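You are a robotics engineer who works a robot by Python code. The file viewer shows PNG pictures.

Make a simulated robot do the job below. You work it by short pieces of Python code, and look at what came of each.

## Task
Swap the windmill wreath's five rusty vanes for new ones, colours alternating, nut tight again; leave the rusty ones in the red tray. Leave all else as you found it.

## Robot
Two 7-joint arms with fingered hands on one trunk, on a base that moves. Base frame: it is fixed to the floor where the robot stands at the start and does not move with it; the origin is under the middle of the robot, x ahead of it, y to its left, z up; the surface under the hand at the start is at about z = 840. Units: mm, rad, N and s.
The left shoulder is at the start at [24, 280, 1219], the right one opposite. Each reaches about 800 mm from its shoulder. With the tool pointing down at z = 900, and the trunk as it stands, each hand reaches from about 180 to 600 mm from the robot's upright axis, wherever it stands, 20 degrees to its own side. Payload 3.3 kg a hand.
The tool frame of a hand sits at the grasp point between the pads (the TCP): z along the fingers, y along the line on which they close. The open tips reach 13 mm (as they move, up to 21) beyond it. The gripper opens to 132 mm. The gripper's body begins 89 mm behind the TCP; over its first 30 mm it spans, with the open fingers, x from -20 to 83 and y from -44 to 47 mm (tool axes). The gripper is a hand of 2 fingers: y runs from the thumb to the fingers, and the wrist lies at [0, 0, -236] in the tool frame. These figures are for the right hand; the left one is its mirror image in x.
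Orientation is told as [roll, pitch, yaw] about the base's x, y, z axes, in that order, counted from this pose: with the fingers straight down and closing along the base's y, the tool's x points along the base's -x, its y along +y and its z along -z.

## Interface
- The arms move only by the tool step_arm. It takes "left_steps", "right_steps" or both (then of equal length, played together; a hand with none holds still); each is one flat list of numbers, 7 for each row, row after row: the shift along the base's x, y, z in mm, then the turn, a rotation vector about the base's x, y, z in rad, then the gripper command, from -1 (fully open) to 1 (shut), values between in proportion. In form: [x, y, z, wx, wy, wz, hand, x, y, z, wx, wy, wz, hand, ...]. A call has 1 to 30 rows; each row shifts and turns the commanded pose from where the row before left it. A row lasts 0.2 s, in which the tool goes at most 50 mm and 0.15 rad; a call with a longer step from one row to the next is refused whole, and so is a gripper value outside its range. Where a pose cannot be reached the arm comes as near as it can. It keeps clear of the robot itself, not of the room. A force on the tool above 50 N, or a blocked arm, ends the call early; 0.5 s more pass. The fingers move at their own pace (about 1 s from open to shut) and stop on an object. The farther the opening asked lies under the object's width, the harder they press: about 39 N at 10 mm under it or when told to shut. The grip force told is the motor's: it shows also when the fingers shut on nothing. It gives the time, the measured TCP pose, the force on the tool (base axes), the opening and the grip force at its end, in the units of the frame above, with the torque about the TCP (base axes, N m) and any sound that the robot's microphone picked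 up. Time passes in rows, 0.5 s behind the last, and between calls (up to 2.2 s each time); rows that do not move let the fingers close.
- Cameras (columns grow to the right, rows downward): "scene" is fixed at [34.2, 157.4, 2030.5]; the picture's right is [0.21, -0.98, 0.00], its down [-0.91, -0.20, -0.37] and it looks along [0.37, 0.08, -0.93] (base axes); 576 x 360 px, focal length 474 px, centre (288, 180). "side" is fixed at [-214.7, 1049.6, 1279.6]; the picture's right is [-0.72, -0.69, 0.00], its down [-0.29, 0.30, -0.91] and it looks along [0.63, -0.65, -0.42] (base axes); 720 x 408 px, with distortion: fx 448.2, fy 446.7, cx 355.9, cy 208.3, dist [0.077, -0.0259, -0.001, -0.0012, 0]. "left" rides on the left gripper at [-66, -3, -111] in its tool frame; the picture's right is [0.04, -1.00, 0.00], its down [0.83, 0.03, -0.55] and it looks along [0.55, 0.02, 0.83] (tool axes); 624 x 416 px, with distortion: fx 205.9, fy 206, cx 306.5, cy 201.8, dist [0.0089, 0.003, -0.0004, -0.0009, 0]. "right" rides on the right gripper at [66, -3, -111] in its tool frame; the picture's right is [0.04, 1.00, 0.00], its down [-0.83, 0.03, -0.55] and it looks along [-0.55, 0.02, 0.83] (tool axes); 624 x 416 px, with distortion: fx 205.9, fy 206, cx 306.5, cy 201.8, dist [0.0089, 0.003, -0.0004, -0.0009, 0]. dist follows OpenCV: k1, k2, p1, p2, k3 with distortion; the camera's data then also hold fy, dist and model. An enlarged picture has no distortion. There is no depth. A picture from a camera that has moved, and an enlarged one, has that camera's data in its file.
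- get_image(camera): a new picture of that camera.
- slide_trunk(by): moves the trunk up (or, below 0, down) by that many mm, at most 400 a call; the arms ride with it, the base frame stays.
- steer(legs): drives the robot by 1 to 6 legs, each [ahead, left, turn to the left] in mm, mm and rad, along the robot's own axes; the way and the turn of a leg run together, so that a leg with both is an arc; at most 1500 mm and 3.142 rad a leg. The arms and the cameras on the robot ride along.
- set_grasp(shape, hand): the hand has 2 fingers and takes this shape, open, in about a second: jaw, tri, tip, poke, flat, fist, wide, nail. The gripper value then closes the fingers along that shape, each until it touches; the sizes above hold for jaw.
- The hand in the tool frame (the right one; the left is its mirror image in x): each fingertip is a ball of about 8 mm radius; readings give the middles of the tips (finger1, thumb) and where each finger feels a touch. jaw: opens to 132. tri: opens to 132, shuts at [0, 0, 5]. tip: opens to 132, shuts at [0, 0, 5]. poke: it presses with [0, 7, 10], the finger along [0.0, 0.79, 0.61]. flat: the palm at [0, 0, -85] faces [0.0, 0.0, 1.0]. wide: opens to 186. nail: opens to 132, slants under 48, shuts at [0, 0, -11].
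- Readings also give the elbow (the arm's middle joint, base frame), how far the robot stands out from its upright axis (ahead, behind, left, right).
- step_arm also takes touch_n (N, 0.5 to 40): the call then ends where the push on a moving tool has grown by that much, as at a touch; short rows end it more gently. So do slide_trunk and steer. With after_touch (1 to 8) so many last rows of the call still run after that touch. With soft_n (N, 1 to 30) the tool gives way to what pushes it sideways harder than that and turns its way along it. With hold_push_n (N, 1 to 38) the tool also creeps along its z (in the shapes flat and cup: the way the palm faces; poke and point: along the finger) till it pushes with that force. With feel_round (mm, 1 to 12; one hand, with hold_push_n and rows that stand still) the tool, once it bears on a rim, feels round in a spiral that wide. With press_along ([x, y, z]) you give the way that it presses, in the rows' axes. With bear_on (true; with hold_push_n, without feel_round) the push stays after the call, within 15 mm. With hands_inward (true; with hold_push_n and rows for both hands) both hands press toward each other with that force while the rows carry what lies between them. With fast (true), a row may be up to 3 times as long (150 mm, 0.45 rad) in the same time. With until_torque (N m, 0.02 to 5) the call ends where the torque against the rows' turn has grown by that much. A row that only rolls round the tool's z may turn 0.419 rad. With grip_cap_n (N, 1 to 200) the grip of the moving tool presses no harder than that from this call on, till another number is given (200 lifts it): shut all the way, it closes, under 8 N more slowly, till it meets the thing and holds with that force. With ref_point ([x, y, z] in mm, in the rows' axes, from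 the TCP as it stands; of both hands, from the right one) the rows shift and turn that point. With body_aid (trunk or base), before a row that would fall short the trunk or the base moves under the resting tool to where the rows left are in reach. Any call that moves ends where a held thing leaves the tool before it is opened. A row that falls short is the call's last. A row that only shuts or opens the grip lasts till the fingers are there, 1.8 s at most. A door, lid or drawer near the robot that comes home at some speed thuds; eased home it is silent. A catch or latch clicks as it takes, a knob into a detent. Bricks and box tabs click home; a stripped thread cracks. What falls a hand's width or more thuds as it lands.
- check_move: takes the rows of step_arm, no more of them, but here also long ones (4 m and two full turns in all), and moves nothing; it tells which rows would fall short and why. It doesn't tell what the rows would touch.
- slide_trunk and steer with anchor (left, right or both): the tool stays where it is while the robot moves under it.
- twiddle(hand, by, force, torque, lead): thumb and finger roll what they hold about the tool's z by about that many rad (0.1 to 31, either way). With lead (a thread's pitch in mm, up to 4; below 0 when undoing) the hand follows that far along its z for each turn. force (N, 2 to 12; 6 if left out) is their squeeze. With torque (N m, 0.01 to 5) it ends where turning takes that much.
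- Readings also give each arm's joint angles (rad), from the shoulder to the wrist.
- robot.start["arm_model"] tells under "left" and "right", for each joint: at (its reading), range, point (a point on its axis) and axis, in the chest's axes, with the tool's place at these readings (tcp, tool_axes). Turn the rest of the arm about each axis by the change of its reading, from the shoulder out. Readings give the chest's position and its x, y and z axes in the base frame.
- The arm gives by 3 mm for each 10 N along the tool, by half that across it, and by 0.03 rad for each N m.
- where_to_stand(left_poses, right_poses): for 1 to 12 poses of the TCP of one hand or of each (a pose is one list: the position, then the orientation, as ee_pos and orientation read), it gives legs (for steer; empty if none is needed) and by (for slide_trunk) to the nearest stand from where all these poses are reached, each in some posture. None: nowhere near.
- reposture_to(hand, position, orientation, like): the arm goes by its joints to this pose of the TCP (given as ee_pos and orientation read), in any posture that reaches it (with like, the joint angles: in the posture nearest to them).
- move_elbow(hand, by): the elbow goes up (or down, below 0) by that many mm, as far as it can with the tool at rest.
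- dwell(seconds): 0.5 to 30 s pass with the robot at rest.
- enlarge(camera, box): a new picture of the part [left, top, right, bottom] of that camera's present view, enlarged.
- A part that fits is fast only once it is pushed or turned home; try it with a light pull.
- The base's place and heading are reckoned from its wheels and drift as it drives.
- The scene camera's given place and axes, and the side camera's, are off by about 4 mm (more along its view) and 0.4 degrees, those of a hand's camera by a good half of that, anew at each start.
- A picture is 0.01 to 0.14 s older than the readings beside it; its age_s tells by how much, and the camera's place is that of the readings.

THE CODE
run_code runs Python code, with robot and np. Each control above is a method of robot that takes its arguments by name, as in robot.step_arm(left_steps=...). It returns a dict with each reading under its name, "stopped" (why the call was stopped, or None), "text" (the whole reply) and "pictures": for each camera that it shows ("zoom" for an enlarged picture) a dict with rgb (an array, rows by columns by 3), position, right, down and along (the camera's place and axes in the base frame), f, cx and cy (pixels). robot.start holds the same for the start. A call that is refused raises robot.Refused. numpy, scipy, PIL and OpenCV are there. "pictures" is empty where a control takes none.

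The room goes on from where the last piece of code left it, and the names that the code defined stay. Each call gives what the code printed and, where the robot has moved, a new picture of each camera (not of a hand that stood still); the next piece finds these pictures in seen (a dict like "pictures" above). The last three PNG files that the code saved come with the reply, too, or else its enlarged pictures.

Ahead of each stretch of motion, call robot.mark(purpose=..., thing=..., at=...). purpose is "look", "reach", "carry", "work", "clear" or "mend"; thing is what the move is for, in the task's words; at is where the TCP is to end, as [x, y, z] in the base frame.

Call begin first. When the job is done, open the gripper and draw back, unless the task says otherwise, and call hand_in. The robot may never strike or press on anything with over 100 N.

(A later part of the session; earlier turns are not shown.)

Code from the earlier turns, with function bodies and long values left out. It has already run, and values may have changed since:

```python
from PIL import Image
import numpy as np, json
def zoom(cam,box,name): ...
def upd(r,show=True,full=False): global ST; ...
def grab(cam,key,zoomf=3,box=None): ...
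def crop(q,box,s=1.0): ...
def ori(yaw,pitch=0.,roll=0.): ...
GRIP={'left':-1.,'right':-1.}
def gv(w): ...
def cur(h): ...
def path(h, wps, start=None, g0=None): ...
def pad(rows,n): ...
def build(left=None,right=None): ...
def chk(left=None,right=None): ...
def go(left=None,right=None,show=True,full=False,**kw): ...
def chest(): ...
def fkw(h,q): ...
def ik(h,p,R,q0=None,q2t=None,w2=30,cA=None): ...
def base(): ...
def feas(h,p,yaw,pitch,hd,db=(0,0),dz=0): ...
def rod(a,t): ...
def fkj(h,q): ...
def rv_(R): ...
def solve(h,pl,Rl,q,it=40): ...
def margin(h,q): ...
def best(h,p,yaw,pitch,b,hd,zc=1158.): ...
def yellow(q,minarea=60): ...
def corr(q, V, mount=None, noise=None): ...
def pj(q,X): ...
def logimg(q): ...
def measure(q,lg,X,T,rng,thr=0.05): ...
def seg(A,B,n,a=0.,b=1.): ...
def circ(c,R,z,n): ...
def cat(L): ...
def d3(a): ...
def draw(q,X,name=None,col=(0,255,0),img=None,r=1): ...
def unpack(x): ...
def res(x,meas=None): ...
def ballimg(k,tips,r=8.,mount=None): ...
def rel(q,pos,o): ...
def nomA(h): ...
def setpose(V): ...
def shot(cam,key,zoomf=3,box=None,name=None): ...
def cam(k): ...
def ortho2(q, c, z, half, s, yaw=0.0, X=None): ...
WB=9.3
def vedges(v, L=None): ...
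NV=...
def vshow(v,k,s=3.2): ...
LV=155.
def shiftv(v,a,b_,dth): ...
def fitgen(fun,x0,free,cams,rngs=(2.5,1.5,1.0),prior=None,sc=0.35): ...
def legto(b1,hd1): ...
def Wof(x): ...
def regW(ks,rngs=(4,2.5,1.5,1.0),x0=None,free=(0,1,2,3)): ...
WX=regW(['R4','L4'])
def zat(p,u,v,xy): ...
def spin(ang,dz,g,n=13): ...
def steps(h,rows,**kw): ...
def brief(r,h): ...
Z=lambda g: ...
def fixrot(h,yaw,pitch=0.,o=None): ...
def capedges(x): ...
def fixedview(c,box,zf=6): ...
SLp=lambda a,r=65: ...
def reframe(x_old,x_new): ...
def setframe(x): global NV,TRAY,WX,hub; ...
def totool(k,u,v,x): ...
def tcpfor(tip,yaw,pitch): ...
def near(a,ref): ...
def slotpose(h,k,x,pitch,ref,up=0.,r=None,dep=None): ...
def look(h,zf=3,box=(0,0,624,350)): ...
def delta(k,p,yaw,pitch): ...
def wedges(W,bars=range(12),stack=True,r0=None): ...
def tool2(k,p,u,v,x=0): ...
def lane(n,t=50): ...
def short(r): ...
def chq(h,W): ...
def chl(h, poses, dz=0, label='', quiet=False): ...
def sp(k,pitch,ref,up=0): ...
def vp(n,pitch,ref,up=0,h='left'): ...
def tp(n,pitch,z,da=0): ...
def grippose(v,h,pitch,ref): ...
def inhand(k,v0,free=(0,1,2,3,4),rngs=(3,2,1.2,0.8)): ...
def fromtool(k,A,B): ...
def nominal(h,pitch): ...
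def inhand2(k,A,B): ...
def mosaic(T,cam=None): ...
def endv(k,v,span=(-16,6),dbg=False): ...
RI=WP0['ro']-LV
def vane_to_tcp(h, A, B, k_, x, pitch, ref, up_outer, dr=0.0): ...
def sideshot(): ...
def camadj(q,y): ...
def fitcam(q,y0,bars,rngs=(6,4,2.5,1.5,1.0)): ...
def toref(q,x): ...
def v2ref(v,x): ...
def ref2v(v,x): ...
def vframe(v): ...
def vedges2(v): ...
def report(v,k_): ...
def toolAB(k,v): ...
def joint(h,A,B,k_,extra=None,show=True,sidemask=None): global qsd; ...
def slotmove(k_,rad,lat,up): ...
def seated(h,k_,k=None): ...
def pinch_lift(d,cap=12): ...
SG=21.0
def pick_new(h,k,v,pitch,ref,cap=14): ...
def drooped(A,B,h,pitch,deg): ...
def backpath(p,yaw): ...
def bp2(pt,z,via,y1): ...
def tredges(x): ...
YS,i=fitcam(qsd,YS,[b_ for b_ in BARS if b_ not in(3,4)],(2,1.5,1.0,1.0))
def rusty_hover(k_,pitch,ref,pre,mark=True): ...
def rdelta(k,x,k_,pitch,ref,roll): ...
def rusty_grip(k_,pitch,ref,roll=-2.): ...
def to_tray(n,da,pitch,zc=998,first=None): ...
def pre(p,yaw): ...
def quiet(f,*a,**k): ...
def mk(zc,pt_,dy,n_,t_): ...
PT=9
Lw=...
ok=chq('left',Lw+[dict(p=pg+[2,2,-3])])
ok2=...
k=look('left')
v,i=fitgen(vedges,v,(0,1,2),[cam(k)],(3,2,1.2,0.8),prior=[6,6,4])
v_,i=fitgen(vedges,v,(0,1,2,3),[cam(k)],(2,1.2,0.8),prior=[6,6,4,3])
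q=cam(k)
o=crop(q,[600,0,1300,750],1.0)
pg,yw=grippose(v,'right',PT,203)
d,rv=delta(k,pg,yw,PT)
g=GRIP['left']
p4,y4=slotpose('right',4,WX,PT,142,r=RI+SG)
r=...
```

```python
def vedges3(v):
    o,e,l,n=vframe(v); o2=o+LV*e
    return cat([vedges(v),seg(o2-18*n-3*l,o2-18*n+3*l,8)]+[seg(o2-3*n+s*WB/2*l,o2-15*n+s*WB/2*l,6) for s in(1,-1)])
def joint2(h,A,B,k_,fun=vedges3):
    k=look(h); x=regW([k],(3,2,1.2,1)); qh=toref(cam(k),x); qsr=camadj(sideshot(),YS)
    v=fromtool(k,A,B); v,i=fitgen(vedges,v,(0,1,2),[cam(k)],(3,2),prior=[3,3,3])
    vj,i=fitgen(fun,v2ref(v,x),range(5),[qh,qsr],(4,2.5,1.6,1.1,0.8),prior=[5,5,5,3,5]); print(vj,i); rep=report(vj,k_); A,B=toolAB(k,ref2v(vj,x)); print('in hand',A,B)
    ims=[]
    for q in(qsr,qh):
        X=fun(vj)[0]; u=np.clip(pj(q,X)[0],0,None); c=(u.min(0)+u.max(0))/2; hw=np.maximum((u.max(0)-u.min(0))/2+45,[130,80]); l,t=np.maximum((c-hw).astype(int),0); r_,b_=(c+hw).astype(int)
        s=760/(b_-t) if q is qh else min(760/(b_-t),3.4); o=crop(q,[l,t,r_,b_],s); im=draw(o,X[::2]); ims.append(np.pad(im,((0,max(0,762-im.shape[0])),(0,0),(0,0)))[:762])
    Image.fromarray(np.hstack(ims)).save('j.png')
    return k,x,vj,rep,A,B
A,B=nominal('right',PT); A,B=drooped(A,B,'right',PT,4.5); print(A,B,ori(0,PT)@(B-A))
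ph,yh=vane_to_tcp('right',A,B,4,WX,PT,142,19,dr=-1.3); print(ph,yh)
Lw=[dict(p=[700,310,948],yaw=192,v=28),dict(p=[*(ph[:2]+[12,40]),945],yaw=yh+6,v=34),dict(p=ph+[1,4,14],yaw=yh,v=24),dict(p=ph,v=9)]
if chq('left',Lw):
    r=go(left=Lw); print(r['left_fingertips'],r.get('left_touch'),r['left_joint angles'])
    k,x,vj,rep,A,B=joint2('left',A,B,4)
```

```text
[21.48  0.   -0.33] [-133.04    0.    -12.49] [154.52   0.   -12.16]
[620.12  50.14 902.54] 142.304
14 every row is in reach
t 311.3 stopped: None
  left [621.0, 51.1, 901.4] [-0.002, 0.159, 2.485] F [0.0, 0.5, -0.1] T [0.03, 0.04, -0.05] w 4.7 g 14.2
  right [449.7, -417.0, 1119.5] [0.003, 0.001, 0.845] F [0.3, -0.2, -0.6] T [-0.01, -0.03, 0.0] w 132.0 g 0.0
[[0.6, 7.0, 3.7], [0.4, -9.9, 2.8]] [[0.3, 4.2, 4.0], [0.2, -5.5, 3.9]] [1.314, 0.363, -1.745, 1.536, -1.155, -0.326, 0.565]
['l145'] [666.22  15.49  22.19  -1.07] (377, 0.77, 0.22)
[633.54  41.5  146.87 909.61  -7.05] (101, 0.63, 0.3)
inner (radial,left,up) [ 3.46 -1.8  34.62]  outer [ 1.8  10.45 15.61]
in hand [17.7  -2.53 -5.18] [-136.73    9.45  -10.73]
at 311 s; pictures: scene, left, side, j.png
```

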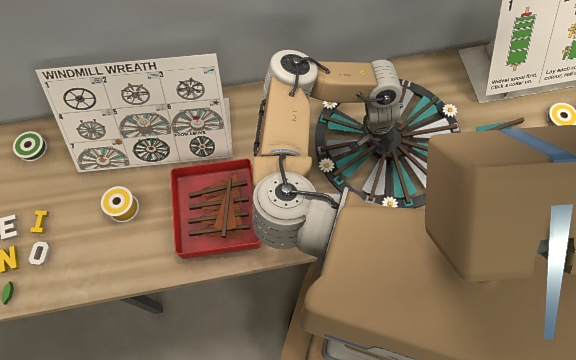

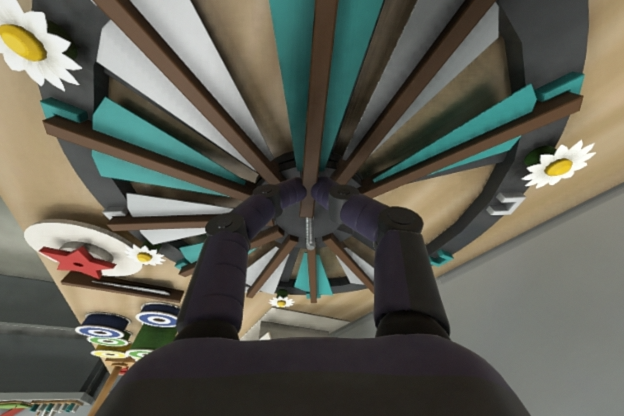

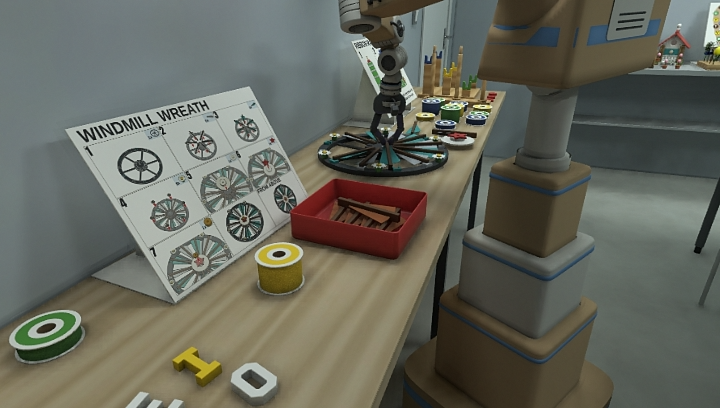

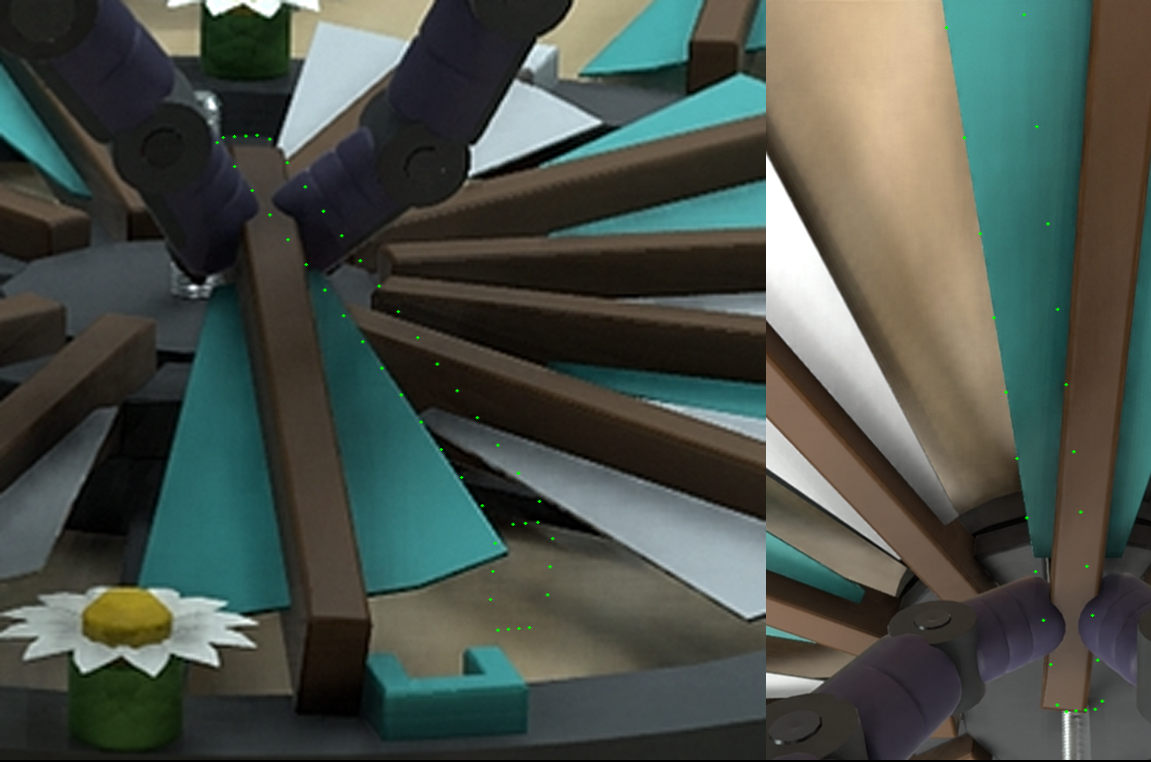

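```python
k=look('left'); x=regW([k],(3,2,1.2,1)); qh=toref(cam(k),x); qsr=camadj(sideshot(),YS)
res_=[]
for dy in(-9,-7.5,-6,-4.5):
    for sl in(-9,-12,-15):
        v0=[634,40,142.3+dy,906+(-sl-9)*0.3,sl]
        vj,i=fitgen(vedges3,v0,range(5),[qh,qsr],(4,2.5,1.6,1.1,0.8),prior=[5,5,5,3,5]); res_.append((i[0]*i[1],vj,i))
res_.sort(key=lambda t:-t[0])
for t_ in res_[:4]: print(t_)
vj=res_[0][1]; rep=report(vj,4); A,B=toolAB(k,ref2v(vj,x)); print(A,B)
ims=[]
for q in(qsr,qh):
    X=vedges3(vj)[0]; u=np.clip(pj(q,X)[0],0,None); c=(u.min(0)+u.max(0))/2; hw=np.maximum((u.max(0)-u.min(0))/2+45,[130,80]); l,t=np.maximum((c-hw).astype(int),0); r_,b_=(c+hw).astype(int)
    s=760/(b_-t) if q is qh else min(760/(b_-t),3.4); o=crop(q,[l,t,r_,b_],s); im=draw(o,X[::2]); ims.append(np.pad(im,((0,max(0,762-im.shape[0])),(0,0),(0,0)))[:762])
Image.fromarray(np.hstack(ims)).save('j.png')
z=zoom('scene',[320,90,430,190],'z1.png')
z=zoom('left',[255,140,365,230],'z2.png')
```

```text
['l146'] [666.22  15.5   22.19  -1.07] (375, 0.78, 0.22)
(87.63, array([633.81,  36.65, 135.21, 906.79, -10.59]), (127, 0.69, 0.24))
(85.8, array([632.3 ,  38.1 , 135.23, 908.74, -12.47]), (132, 0.65, 0.27))
(85.8, array([632.3 ,  38.1 , 135.23, 908.74, -12.47]), (132, 0.65, 0.27))
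(85.14, array([632.01,  39.27, 136.09, 909.41, -15.59]), (129, 0.66, 0.3))
inner (radial,left,up) [-0.81  2.46 31.97]  outer [ -4.62 -16.34   3.48]
[20.39  1.15 -1.89] [-133.38  -17.89    2.32]
at 311 s; pictures: j.png, z1.png, z2.png
```

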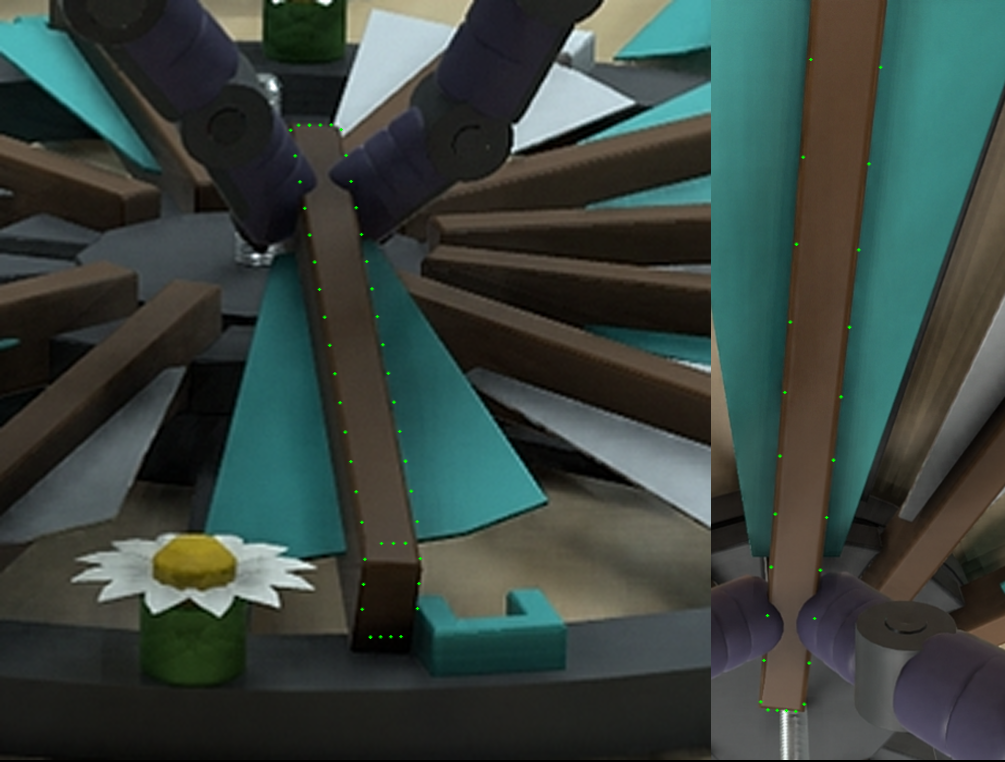

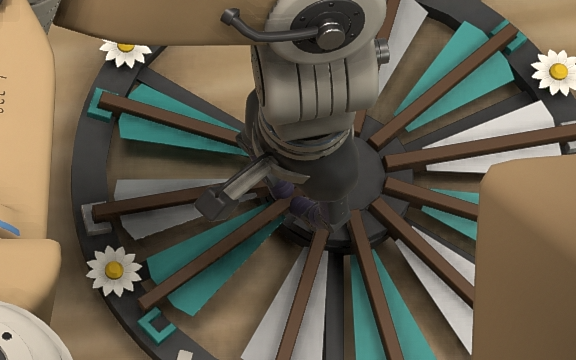

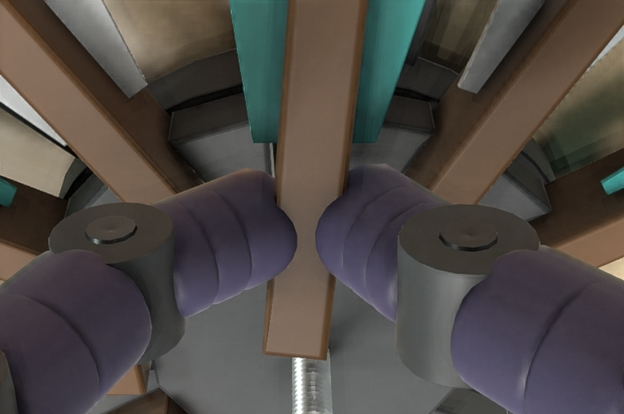

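```python
c=cur('left'); robot.mark(purpose='mend',thing='new teal vane',at=[c[0],c[1],c[2]+14])
r=steps('left',[[0,0,6,0,0,0,1],[0,0,8,0,0,0,1]]); brief(r,'left'); print(r['left_fingertips'],r.get('left_touch'))
def joint3(h,A,B,k_,fun=vedges3,sls=(0,-2,-4,-7,2),dys=(0,)):
    k=look(h); x=regW([k],(3,2,1.2,1)); qh=toref(cam(k),x); qsr=camadj(sideshot(),YS); res_=[]
    for dy in dys:
      for ds in sls:
        v=v2ref(fromtool(k,A,B),x); v=np.array(v,float); v[4]+=ds; v[3]-=ds*0.35; v[2]+=dy
        vj,i=fitgen(fun,v,range(5),[qh,qsr],(3,2,1.4,1.0,0.8),prior=[4,4,5,3,5]); res_.append((i[0]*i[1],vj,i))
    res_.sort(key=lambda t:-t[0]); _,vj,i=res_[0]; print([(round(t[0]),round(t[1][4],1)) for t in res_]); print(vj,i); rep=report(vj,k_); A,B=toolAB(k,ref2v(vj,x)); print('in hand',A,B)
    ims=[]
    for q in(qsr,qh):
        X=fun(vj)[0]; u=np.clip(pj(q,X)[0],0,None); c=(u.min(0)+u.max(0))/2; hw=np.maximum((u.max(0)-u.min(0))/2+45,[130,80]); l,t=np.maximum((c-hw).astype(int),0); r_,b_=(c+hw).astype(int)
        s=760/(b_-t) if q is qh else min(760/(b_-t),3.4); o=crop(q,[l,t,r_,b_],s); im=draw(o,X[::2]); ims.append(np.pad(im,((0,max(0,762-im.shape[0])),(0,0),(0,0)))[:762])
    Image.fromarray(np.hstack(ims)).save('j.png')
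    return k,x,vj,rep,A,B
k,x,vj,rep,A,B=joint3('left',A,B,4)
```

```text
312.1 None [619.8, 50.6, 916.0] [-0.002, 0.161, 2.486] F [-0.6, 0.6, 0.3] mean None T [0.0, -0.01, -0.04] w 4.7 g 14.0 q7 0.6 []
[[0.6, 7.0, 3.7], [0.4, -9.9, 2.8]] [[0.1, 4.0, 3.8], [-0.1, -5.5, 4.0]]
['l147'] [665.45  14.81  22.27   1.18] (387, 0.76, 0.23)
[(88, np.float64(-18.4)), (83, np.float64(-15.9)), (81, np.float64(-15.8)), (79, np.float64(-15.8)), (67, np.float64(-11.5))]
[633.77  38.01 135.69 923.18 -18.36] (134, 0.66, 0.22)
inner (radial,left,up) [-2.3   1.65 48.97]  outer [-11.16 -15.27   0.14]
in hand [19.4   1.3  -4.22] [-132.59  -16.02   20.74]
at 312 s; pictures: scene, left, side, j.png
```

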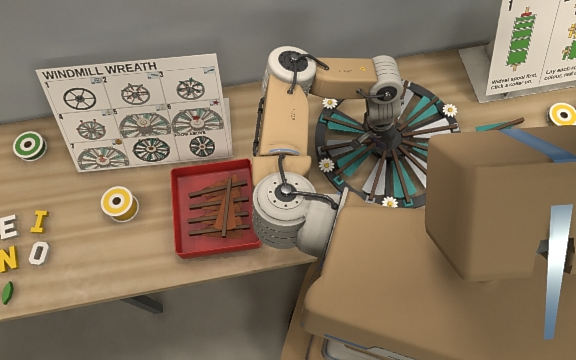

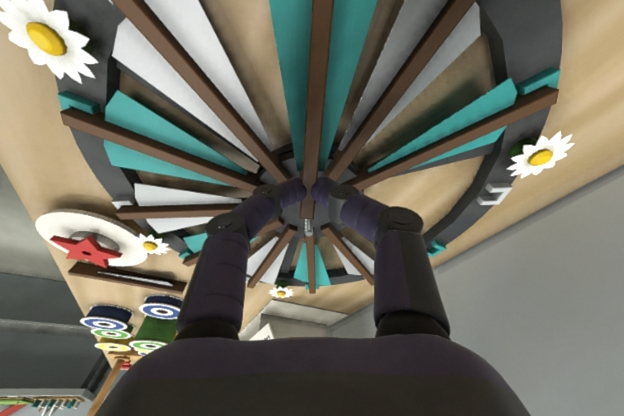

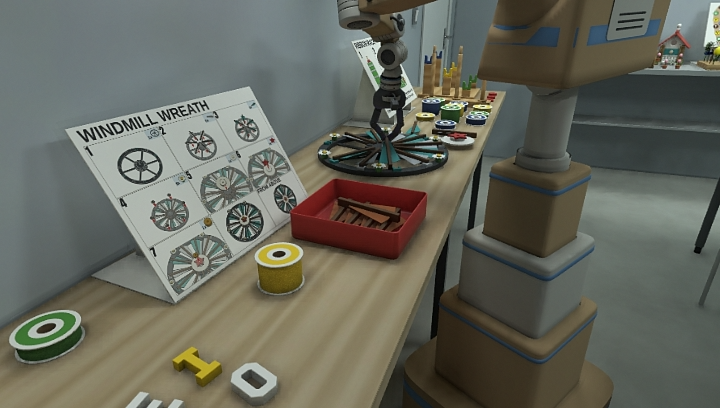

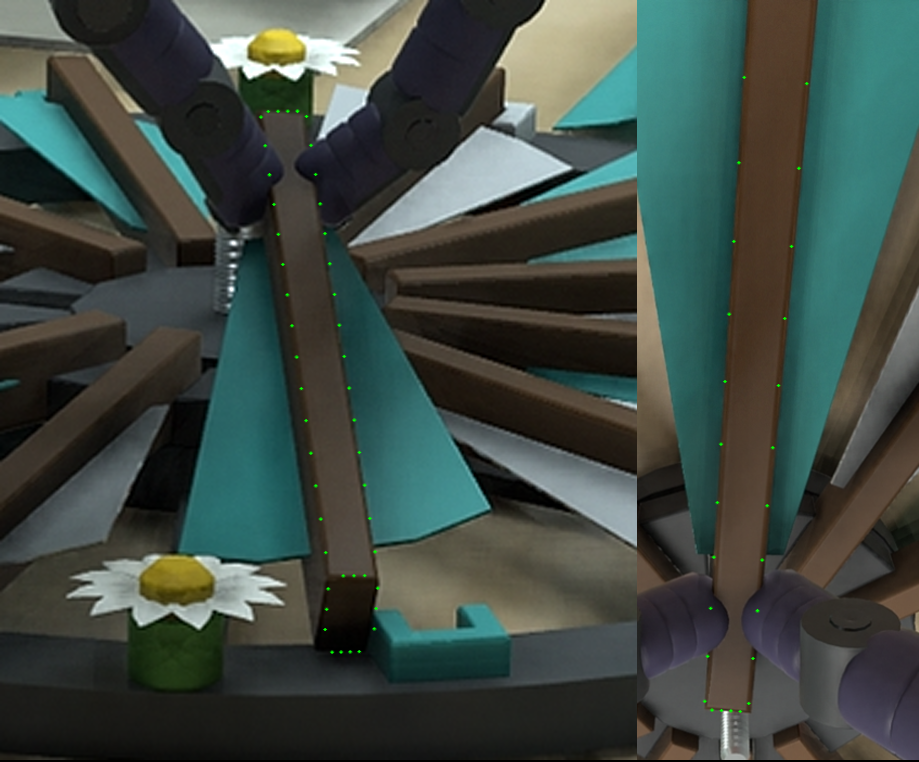

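```python
c=cur('left'); m=np.array(slotmove(4,-5,0,-33)); robot.mark(purpose='mend',thing='new teal vane',at=list(c[:3]+m))
rows=[[*slotmove(4,-0.5,0,-9),0,0,0,1],[*slotmove(4,-2,0,-9),0,0,0,1],[*slotmove(4,-2.5,0,-7),0,0,0,1]]
r=steps('left',rows); brief(r,'left')
k,x,vj,rep,A,B=joint3('left',A,B,4,sls=(8,10,12,14))
```

```text
313.2 None [623.6, 48.2, 891.6] [-0.002, 0.157, 2.486] F [-0.7, -0.3, -0.4] mean None T [0.05, 0.03, -0.08] w 4.7 g 13.7 q7 0.546 []
['l148'] [667.    16.34  22.23   0.05] (366, 0.78, 0.24)
[(96, np.float64(-7.9)), (87, np.float64(-7.9)), (83, np.float64(-5.8)), (76, np.float64(-11.0))]
[637.43  34.07 135.48 896.4   -7.88] (131, 0.73, 0.27)
inner (radial,left,up) [-4.41  2.17 21.44]  outer [ -6.96 -16.07   0.21]
in hand [20.1   1.31 -1.02] [-133.74  -17.33   -4.08]
at 313 s; pictures: scene, left, side, j.png
```

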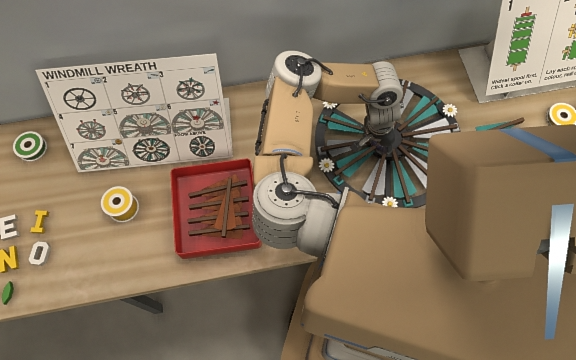

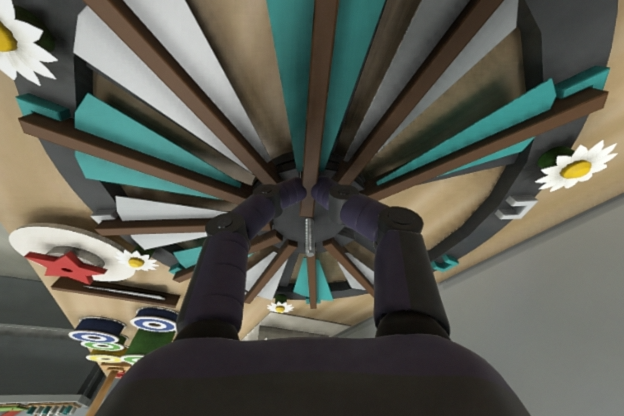

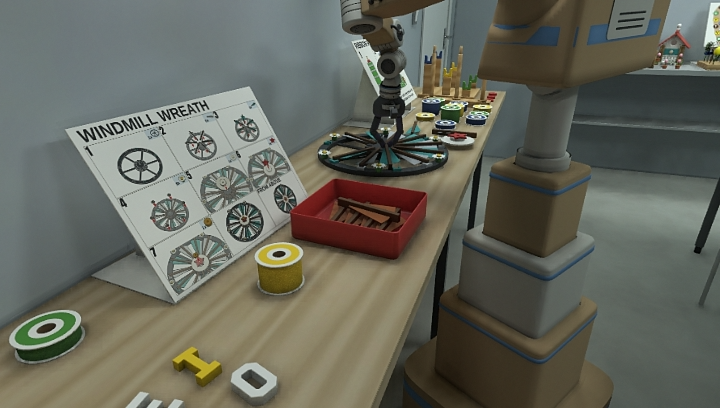

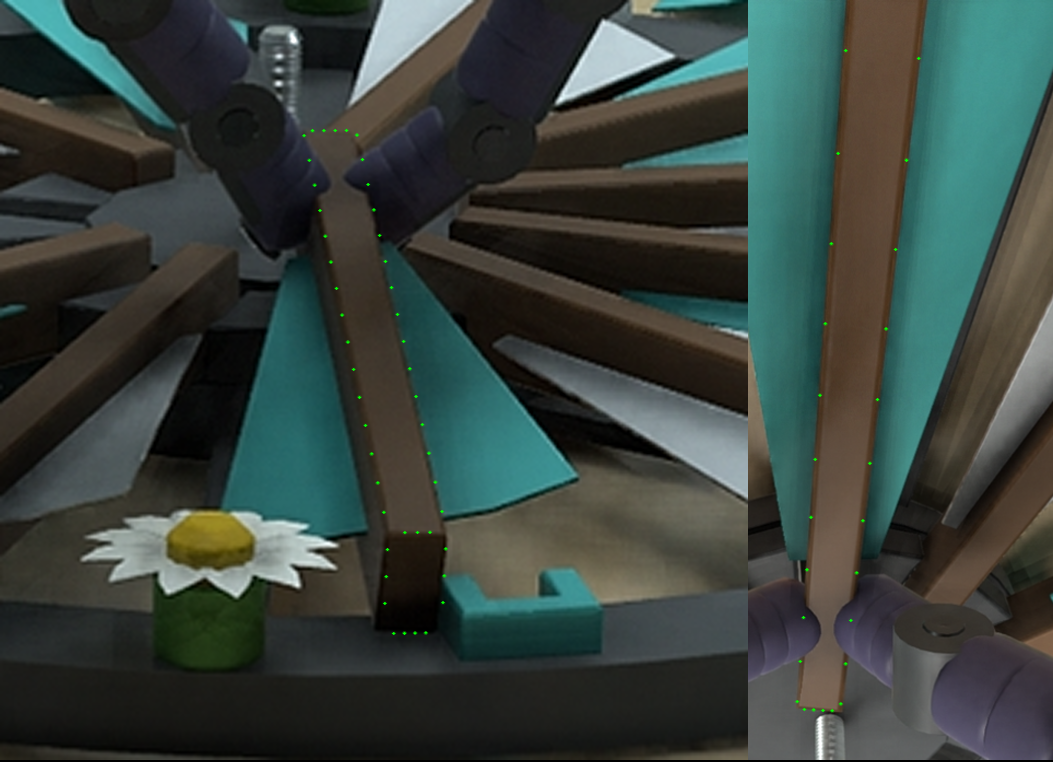

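```python
rows=[[*slotmove(4,-0.8,0,-3),0,0,-0.058,1],[*slotmove(4,-0.7,0,-3),0,0,-0.058,1],[0,0,-2,0,0,0,1],[0,0,-1.5,0,0,0,1],[0,0,-1.5,0,0,0,1],[0,0,-1,0,0,0,1]]
r=steps('left',rows,touch_n=2.0); brief(r,'left'); print(r['left_fingertips'],r.get('left_touch'))
A_,B_=A.copy(),B.copy(); Rz_=rod(np.array([0,0,1.]),np.radians(-6.6)); 
k,x,vj,rep,A,B=joint3('left',A,B,4,sls=(2,4,6),dys=(6.6,3))
```

```text
314.6 stopped in row 5 (left hand): the force on the tool changed by as much as was asked; the commanded pose now lies on the row's line, as far along as the tool got [625.2, 46.7, 885.1] [0.003, 0.157, 2.379] F [0.2, 0.2, 0.9] mean None T [0.03, 0.02, 0.01] w 3.2 g 14.2 q7 0.405 []
[[0.2, 7.9, 4.3], [0.0, -9.1, 3.2]] [[0.3, 5.0, 5.4], [0.1, -5.3, 3.7]]
['l149'] [667.45  15.36  22.29   0.09] (340, 0.77, 0.2)
[(100, np.float64(-4.7)), (100, np.float64(-4.7)), (98, np.float64(-4.7)), (85, np.float64(-4.6)), (81, np.float64(-2.8)), (80, np.float64(-2.8))]
[638.63  33.22 135.1  888.28  -4.67] (131, 0.76, 0.24)
inner (radial,left,up) [-4.89  2.   13.21]  outer [ -6.63 -17.37   0.59]
in hand [19.47 -0.32 -0.2 ] [-135.03   -3.5   -12.29]
at 315 s; pictures: scene, left, side, j.png
```

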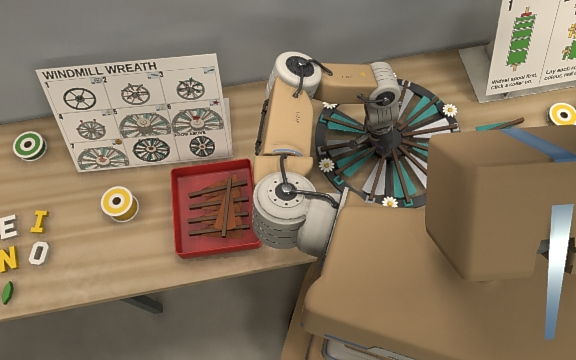

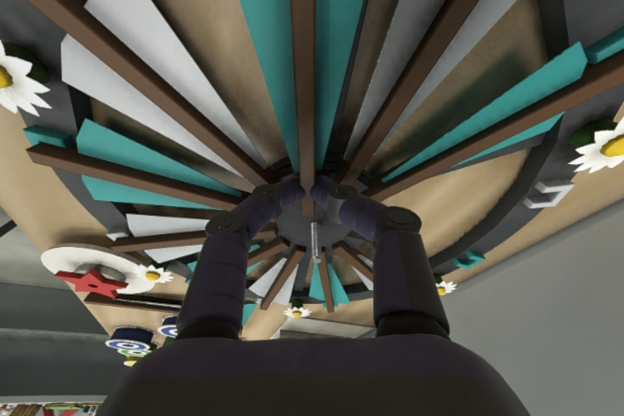

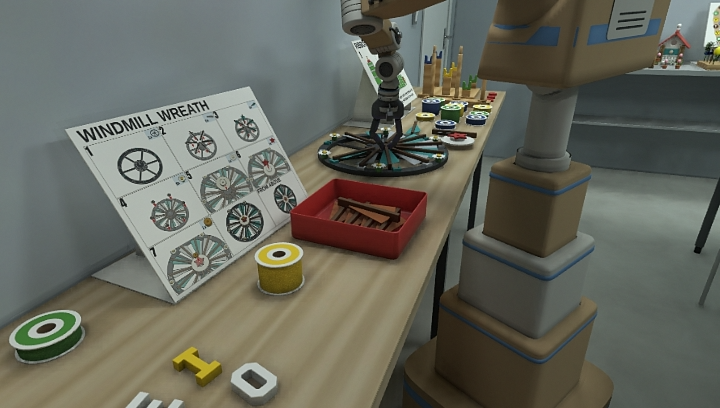

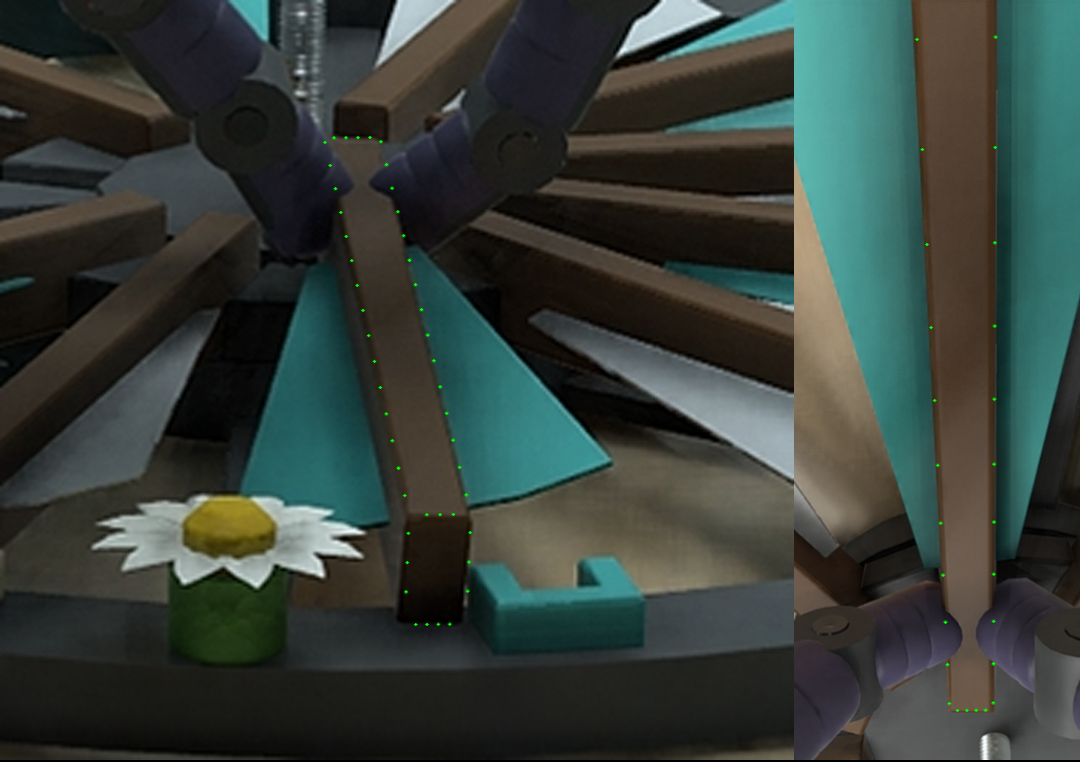

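```python
e=d3(135.1); g=gv(13)
r=steps('left',[Z(g),[*(2.5*e+[0,0,-1.4]),0,0,-0.015,g]]); brief(r,'left'); print(r['left_fingertips'],r.get('left_touch'))
k,x,vj,rep,A,B=joint3('left',A+[2.5,0,-1.4],B+[2.5,0,-1.4],4,sls=(0,1),dys=(0,1))
```

```text
316.0 None [622.7, 48.9, 882.1] [0.003, 0.156, 2.362] F [-0.3, 0.0, -0.8] mean None T [0.02, 0.01, -0.02] w 12.4 g 0.1 q7 0.387 []
[[0.6, 14.2, 5.0], [-0.5, -14.9, 4.9]] None
['l150'] [666.37  16.    22.27  -0.67] (346, 0.79, 0.22)
[(117, np.float64(-4.7)), (117, np.float64(-4.7)), (117, np.float64(-4.8)), (117, np.float64(-4.7))]
[638.71  33.43 134.9  888.33  -4.75] (143, 0.82, 0.19)
inner (radial,left,up) [-4.85  1.79 13.27]  outer [ -6.67 -18.11   0.43]
in hand [21.84 -0.82 -1.77] [-132.72   -1.97  -13.46]
at 316 s; pictures: scene, left, side, j.png
```

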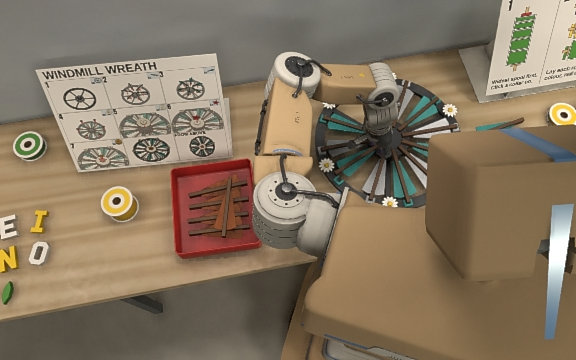

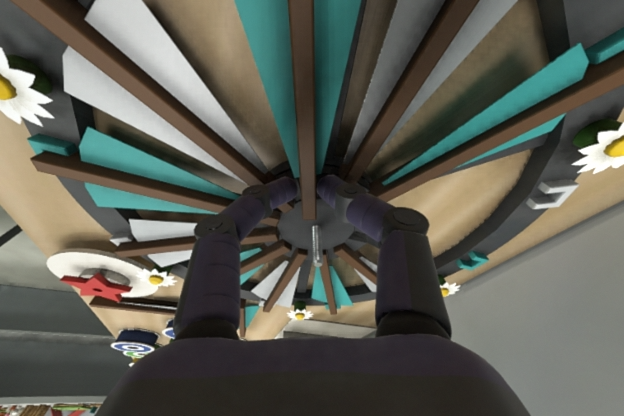

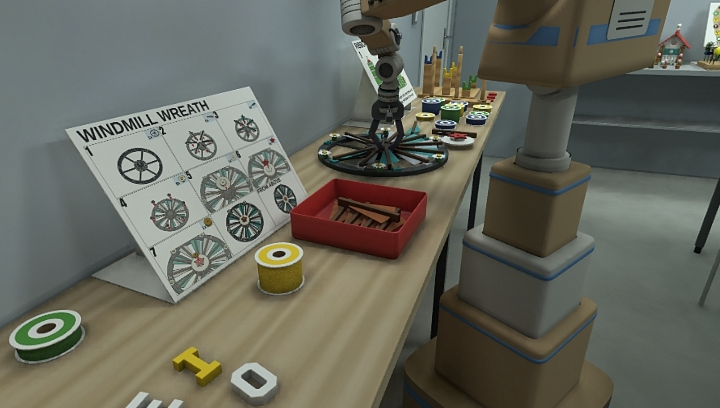

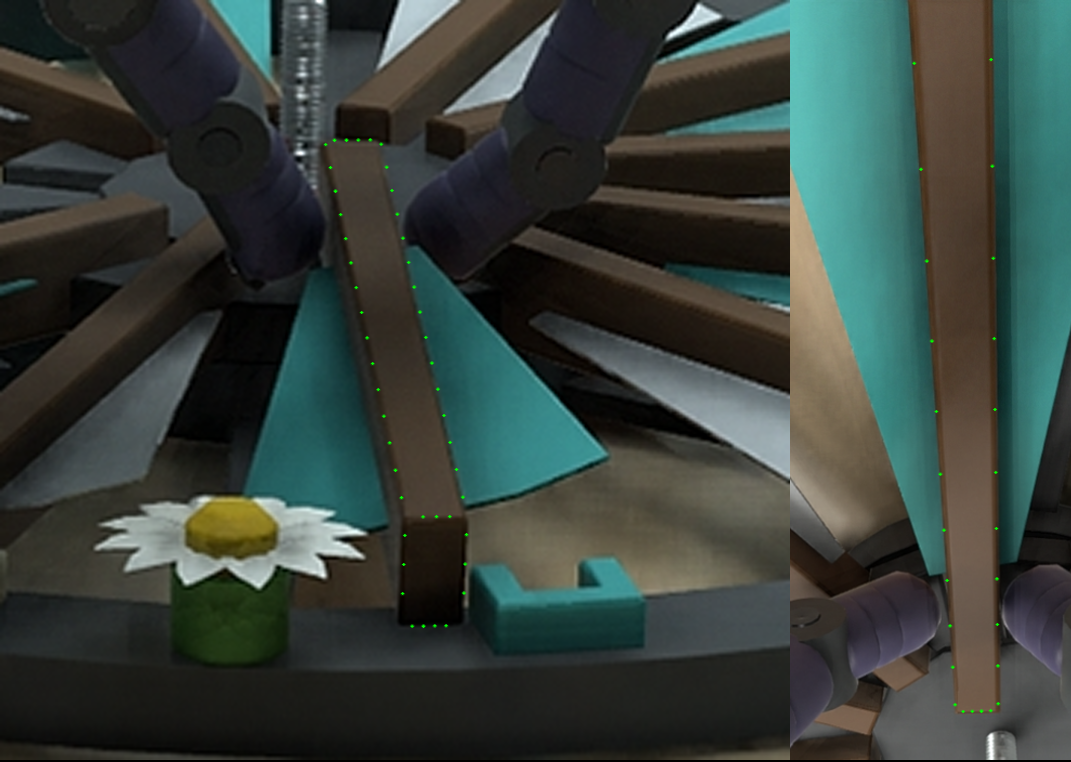

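```python
r=steps('left',[[*(-0.5*d3(135+90)),0,0,0,1],Z(1),Z(1),Z(1)],grip_cap_n=14); brief(r,'left'); print(r['left_fingertips'],r.get('left_touch'))
c=cur('left'); robot.mark(purpose='carry',thing='new teal vane',at=[c[0]-3,c[1]+2,c[2]+2])
r=steps('left',[[0,0,4,0,0,0,1],[*(1.5*e+[0,0,7]),0,0,0,1],[*(2*e+[0,0,7]),0,0,0,1]]); brief(r,'left'); print(r['left_fingertips'],r.get('left_touch'))
k,x,vj,rep,A,B=joint3('left',A,B,4,sls=(0,-2,-4,-6))
```

```text
317.3 None [622.6, 48.6, 882.0] [0.003, 0.156, 2.362] F [0.8, 0.0, 0.1] mean [-0.03, 0.23, 0.09] T [0.02, 0.01, 0.0] w 6.9 g 13.9 q7 0.387 []
[[0.0, 11.4, 4.5], [0.1, -10.1, 4.1]] [[0.0, 6.6, 3.9], [0.5, -3.6, 3.3]]
318.3 None [621.9, 52.1, 899.8] [0.003, 0.158, 2.362] F [-0.8, 0.8, 0.4] mean None T [-0.05, 0.0, 0.01] w 6.8 g 14.0 q7 0.426 []
[[0.0, 11.4, 4.5], [0.1, -10.1, 4.1]] [[-0.4, 6.1, 3.6], [-0.2, -3.7, 3.7]]
['l151'] [665.88  15.73  22.29   0.12] (362, 0.73, 0.22)
[(111, np.float64(-8.6)), (111, np.float64(-8.6)), (110, np.float64(-8.4)), (95, np.float64(-11.1))]
[634.5   36.94 134.82 908.53  -8.58] (142, 0.78, 0.16)
inner (radial,left,up) [-0.55  1.74 33.6 ]  outer [ -3.59 -18.21  10.48]
in hand [20.83  0.5  -5.48] [-134.16   -0.58   -6.93]
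at 318 s; pictures: scene, left, side, j.png
```

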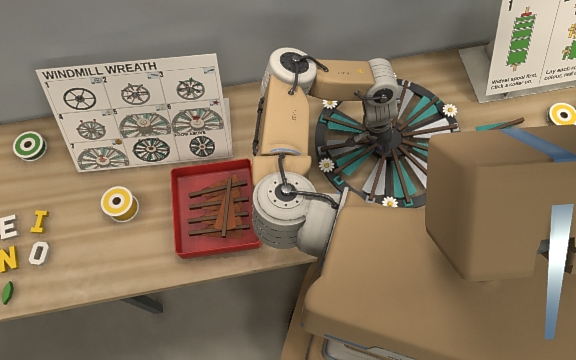

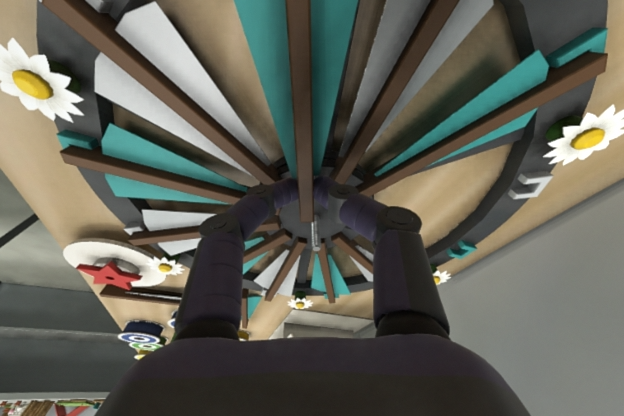

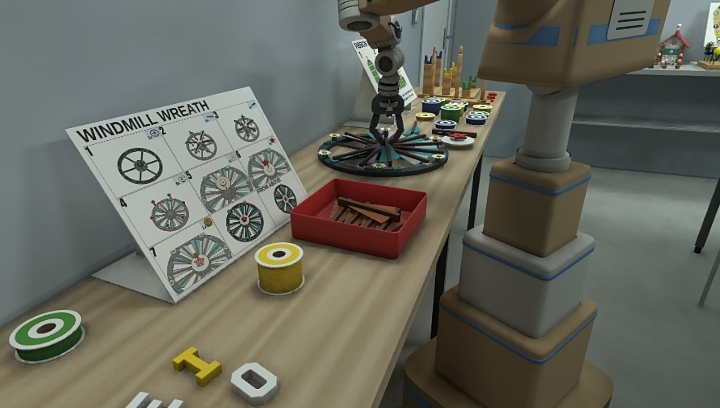

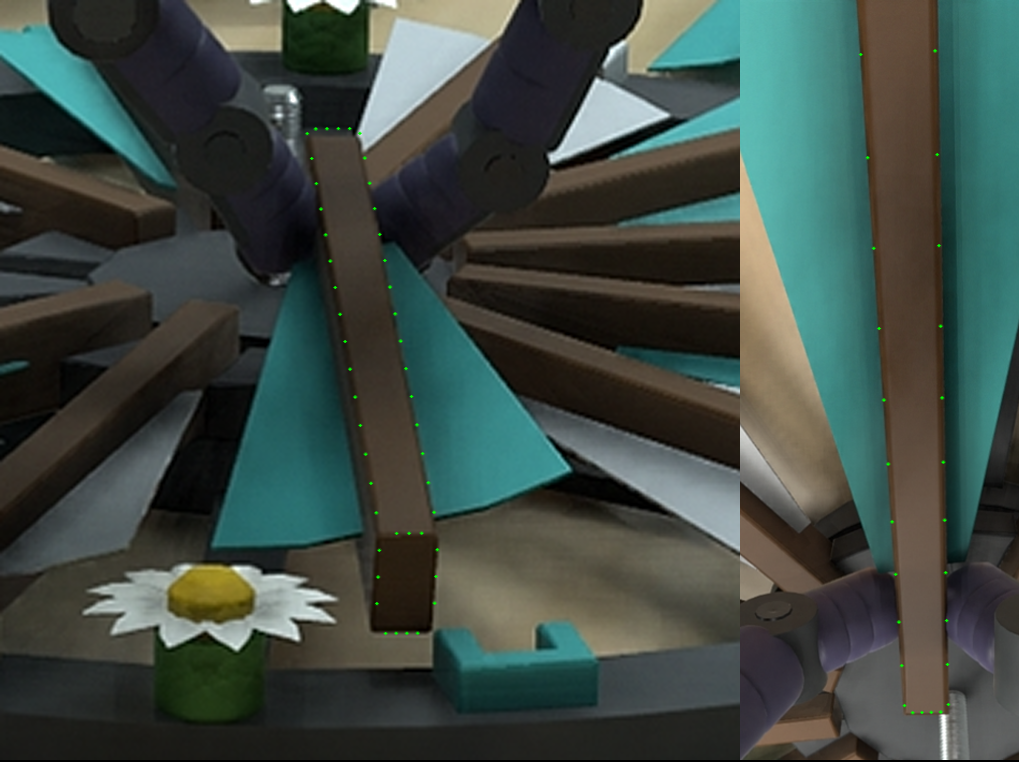

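```python
m=np.array(slotmove(4,-0.3,1.1,0.6)); a_=np.radians(7.47)
r=steps('left',[[*(m*f_),0,0,a_*f_,1] for f_ in(.25,.35,.27,.13)]); brief(r,'left'); print(r['left_fingertips'],r.get('left_touch'))
k,x,vj,rep,A,B=joint3('left',A,B,4,sls=(0,-1,-3))
```

```text
319.4 None [620.9, 49.9, 899.6] [-0.002, 0.162, 2.489] F [0.1, 0.8, -1.3] mean None T [0.01, -0.03, 0.0] w 6.8 g 13.9 q7 0.572 []
[[0.0, 11.4, 4.5], [0.1, -10.1, 4.1]] [[-0.6, 6.2, 4.6], [0.4, -4.5, 3.4]]
['l152'] [666.69  15.36  22.5    0.86] (381, 0.6, 0.3)
[(109, np.float64(-8.4)), (109, np.float64(-8.4)), (84, np.float64(-11.4))]
[637.71  34.62 141.56 908.01  -8.41] (143, 0.76, 0.22)
inner (radial,left,up) [-4.49  1.31 33.08]  outer [-6.17 -0.68 10.4 ]
in hand [23.45  0.68 -3.41] [-131.52   -1.47   -5.85]
at 319 s; pictures: scene, left, side, j.png
```

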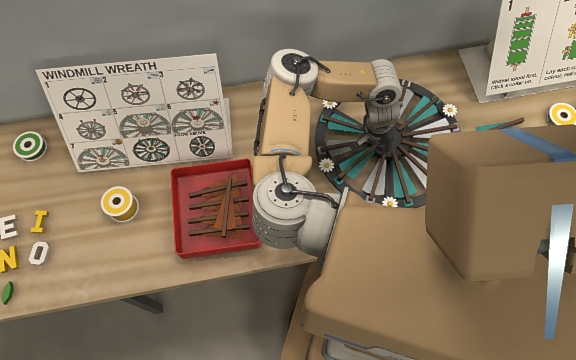

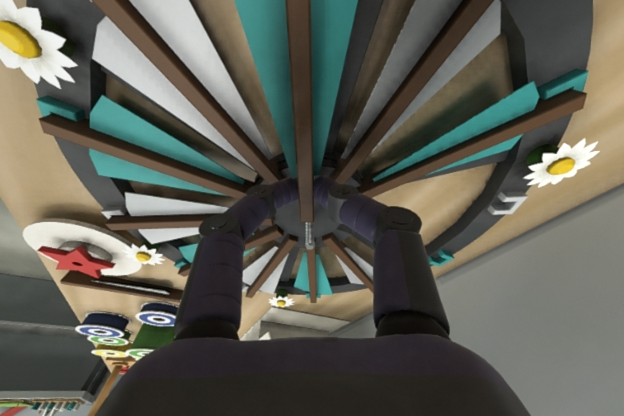

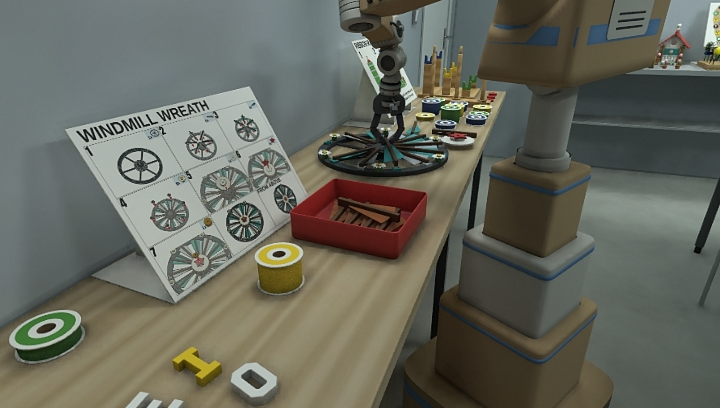

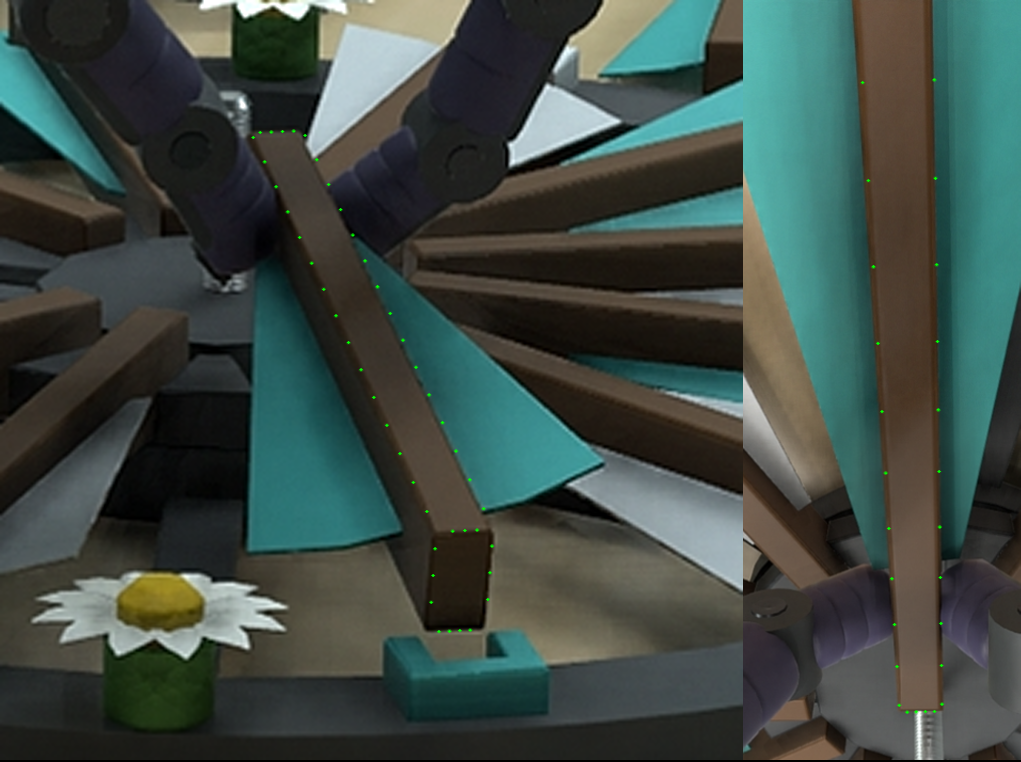

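```python
m=slotmove(4,1.5,-0.9,-1.0)
r=steps('left',[[*m,0,0,np.radians(0.8),1],Z(1),[0,0,-3,0,0,0,1],[0,0,-3,0,0,0,1],[0,0,-3,0,0,0,1],[0,0,-2,0,0,0,1]],touch_n=2.5); brief(r,'left'); print(r['left_fingertips'])
A=np.array([22.,0.6,-4.2]); B=np.array([-133,-1.,-6.2])
k,x,vj,rep,A,B=joint3('left',A,B,4,sls=(0,1,2))
```

```text
321.1 None [620.2, 50.7, 889.5] [-0.002, 0.16, 2.504] F [-0.4, -0.4, 0.1] mean None T [-0.01, 0.02, 0.01] w 6.8 g 14.1 q7 0.562 []
[[0.0, 11.4, 4.5], [0.1, -10.1, 4.1]]
['l153'] [666.26  14.73  22.17  -0.82] (377, 0.78, 0.23)
[(101, np.float64(-8.2)), (92, np.float64(-8.2)), (90, np.float64(-8.2))]
[636.44  37.86 142.87 896.81  -8.19] (138, 0.73, 0.29)
inner (radial,left,up) [-1.43 -0.54 21.87]  outer [-3.02  0.99 -0.22]
in hand [22.42  0.59 -3.87] [-132.55   -1.1    -6.82]
at 321 s; pictures: scene, left, side, j.png
```

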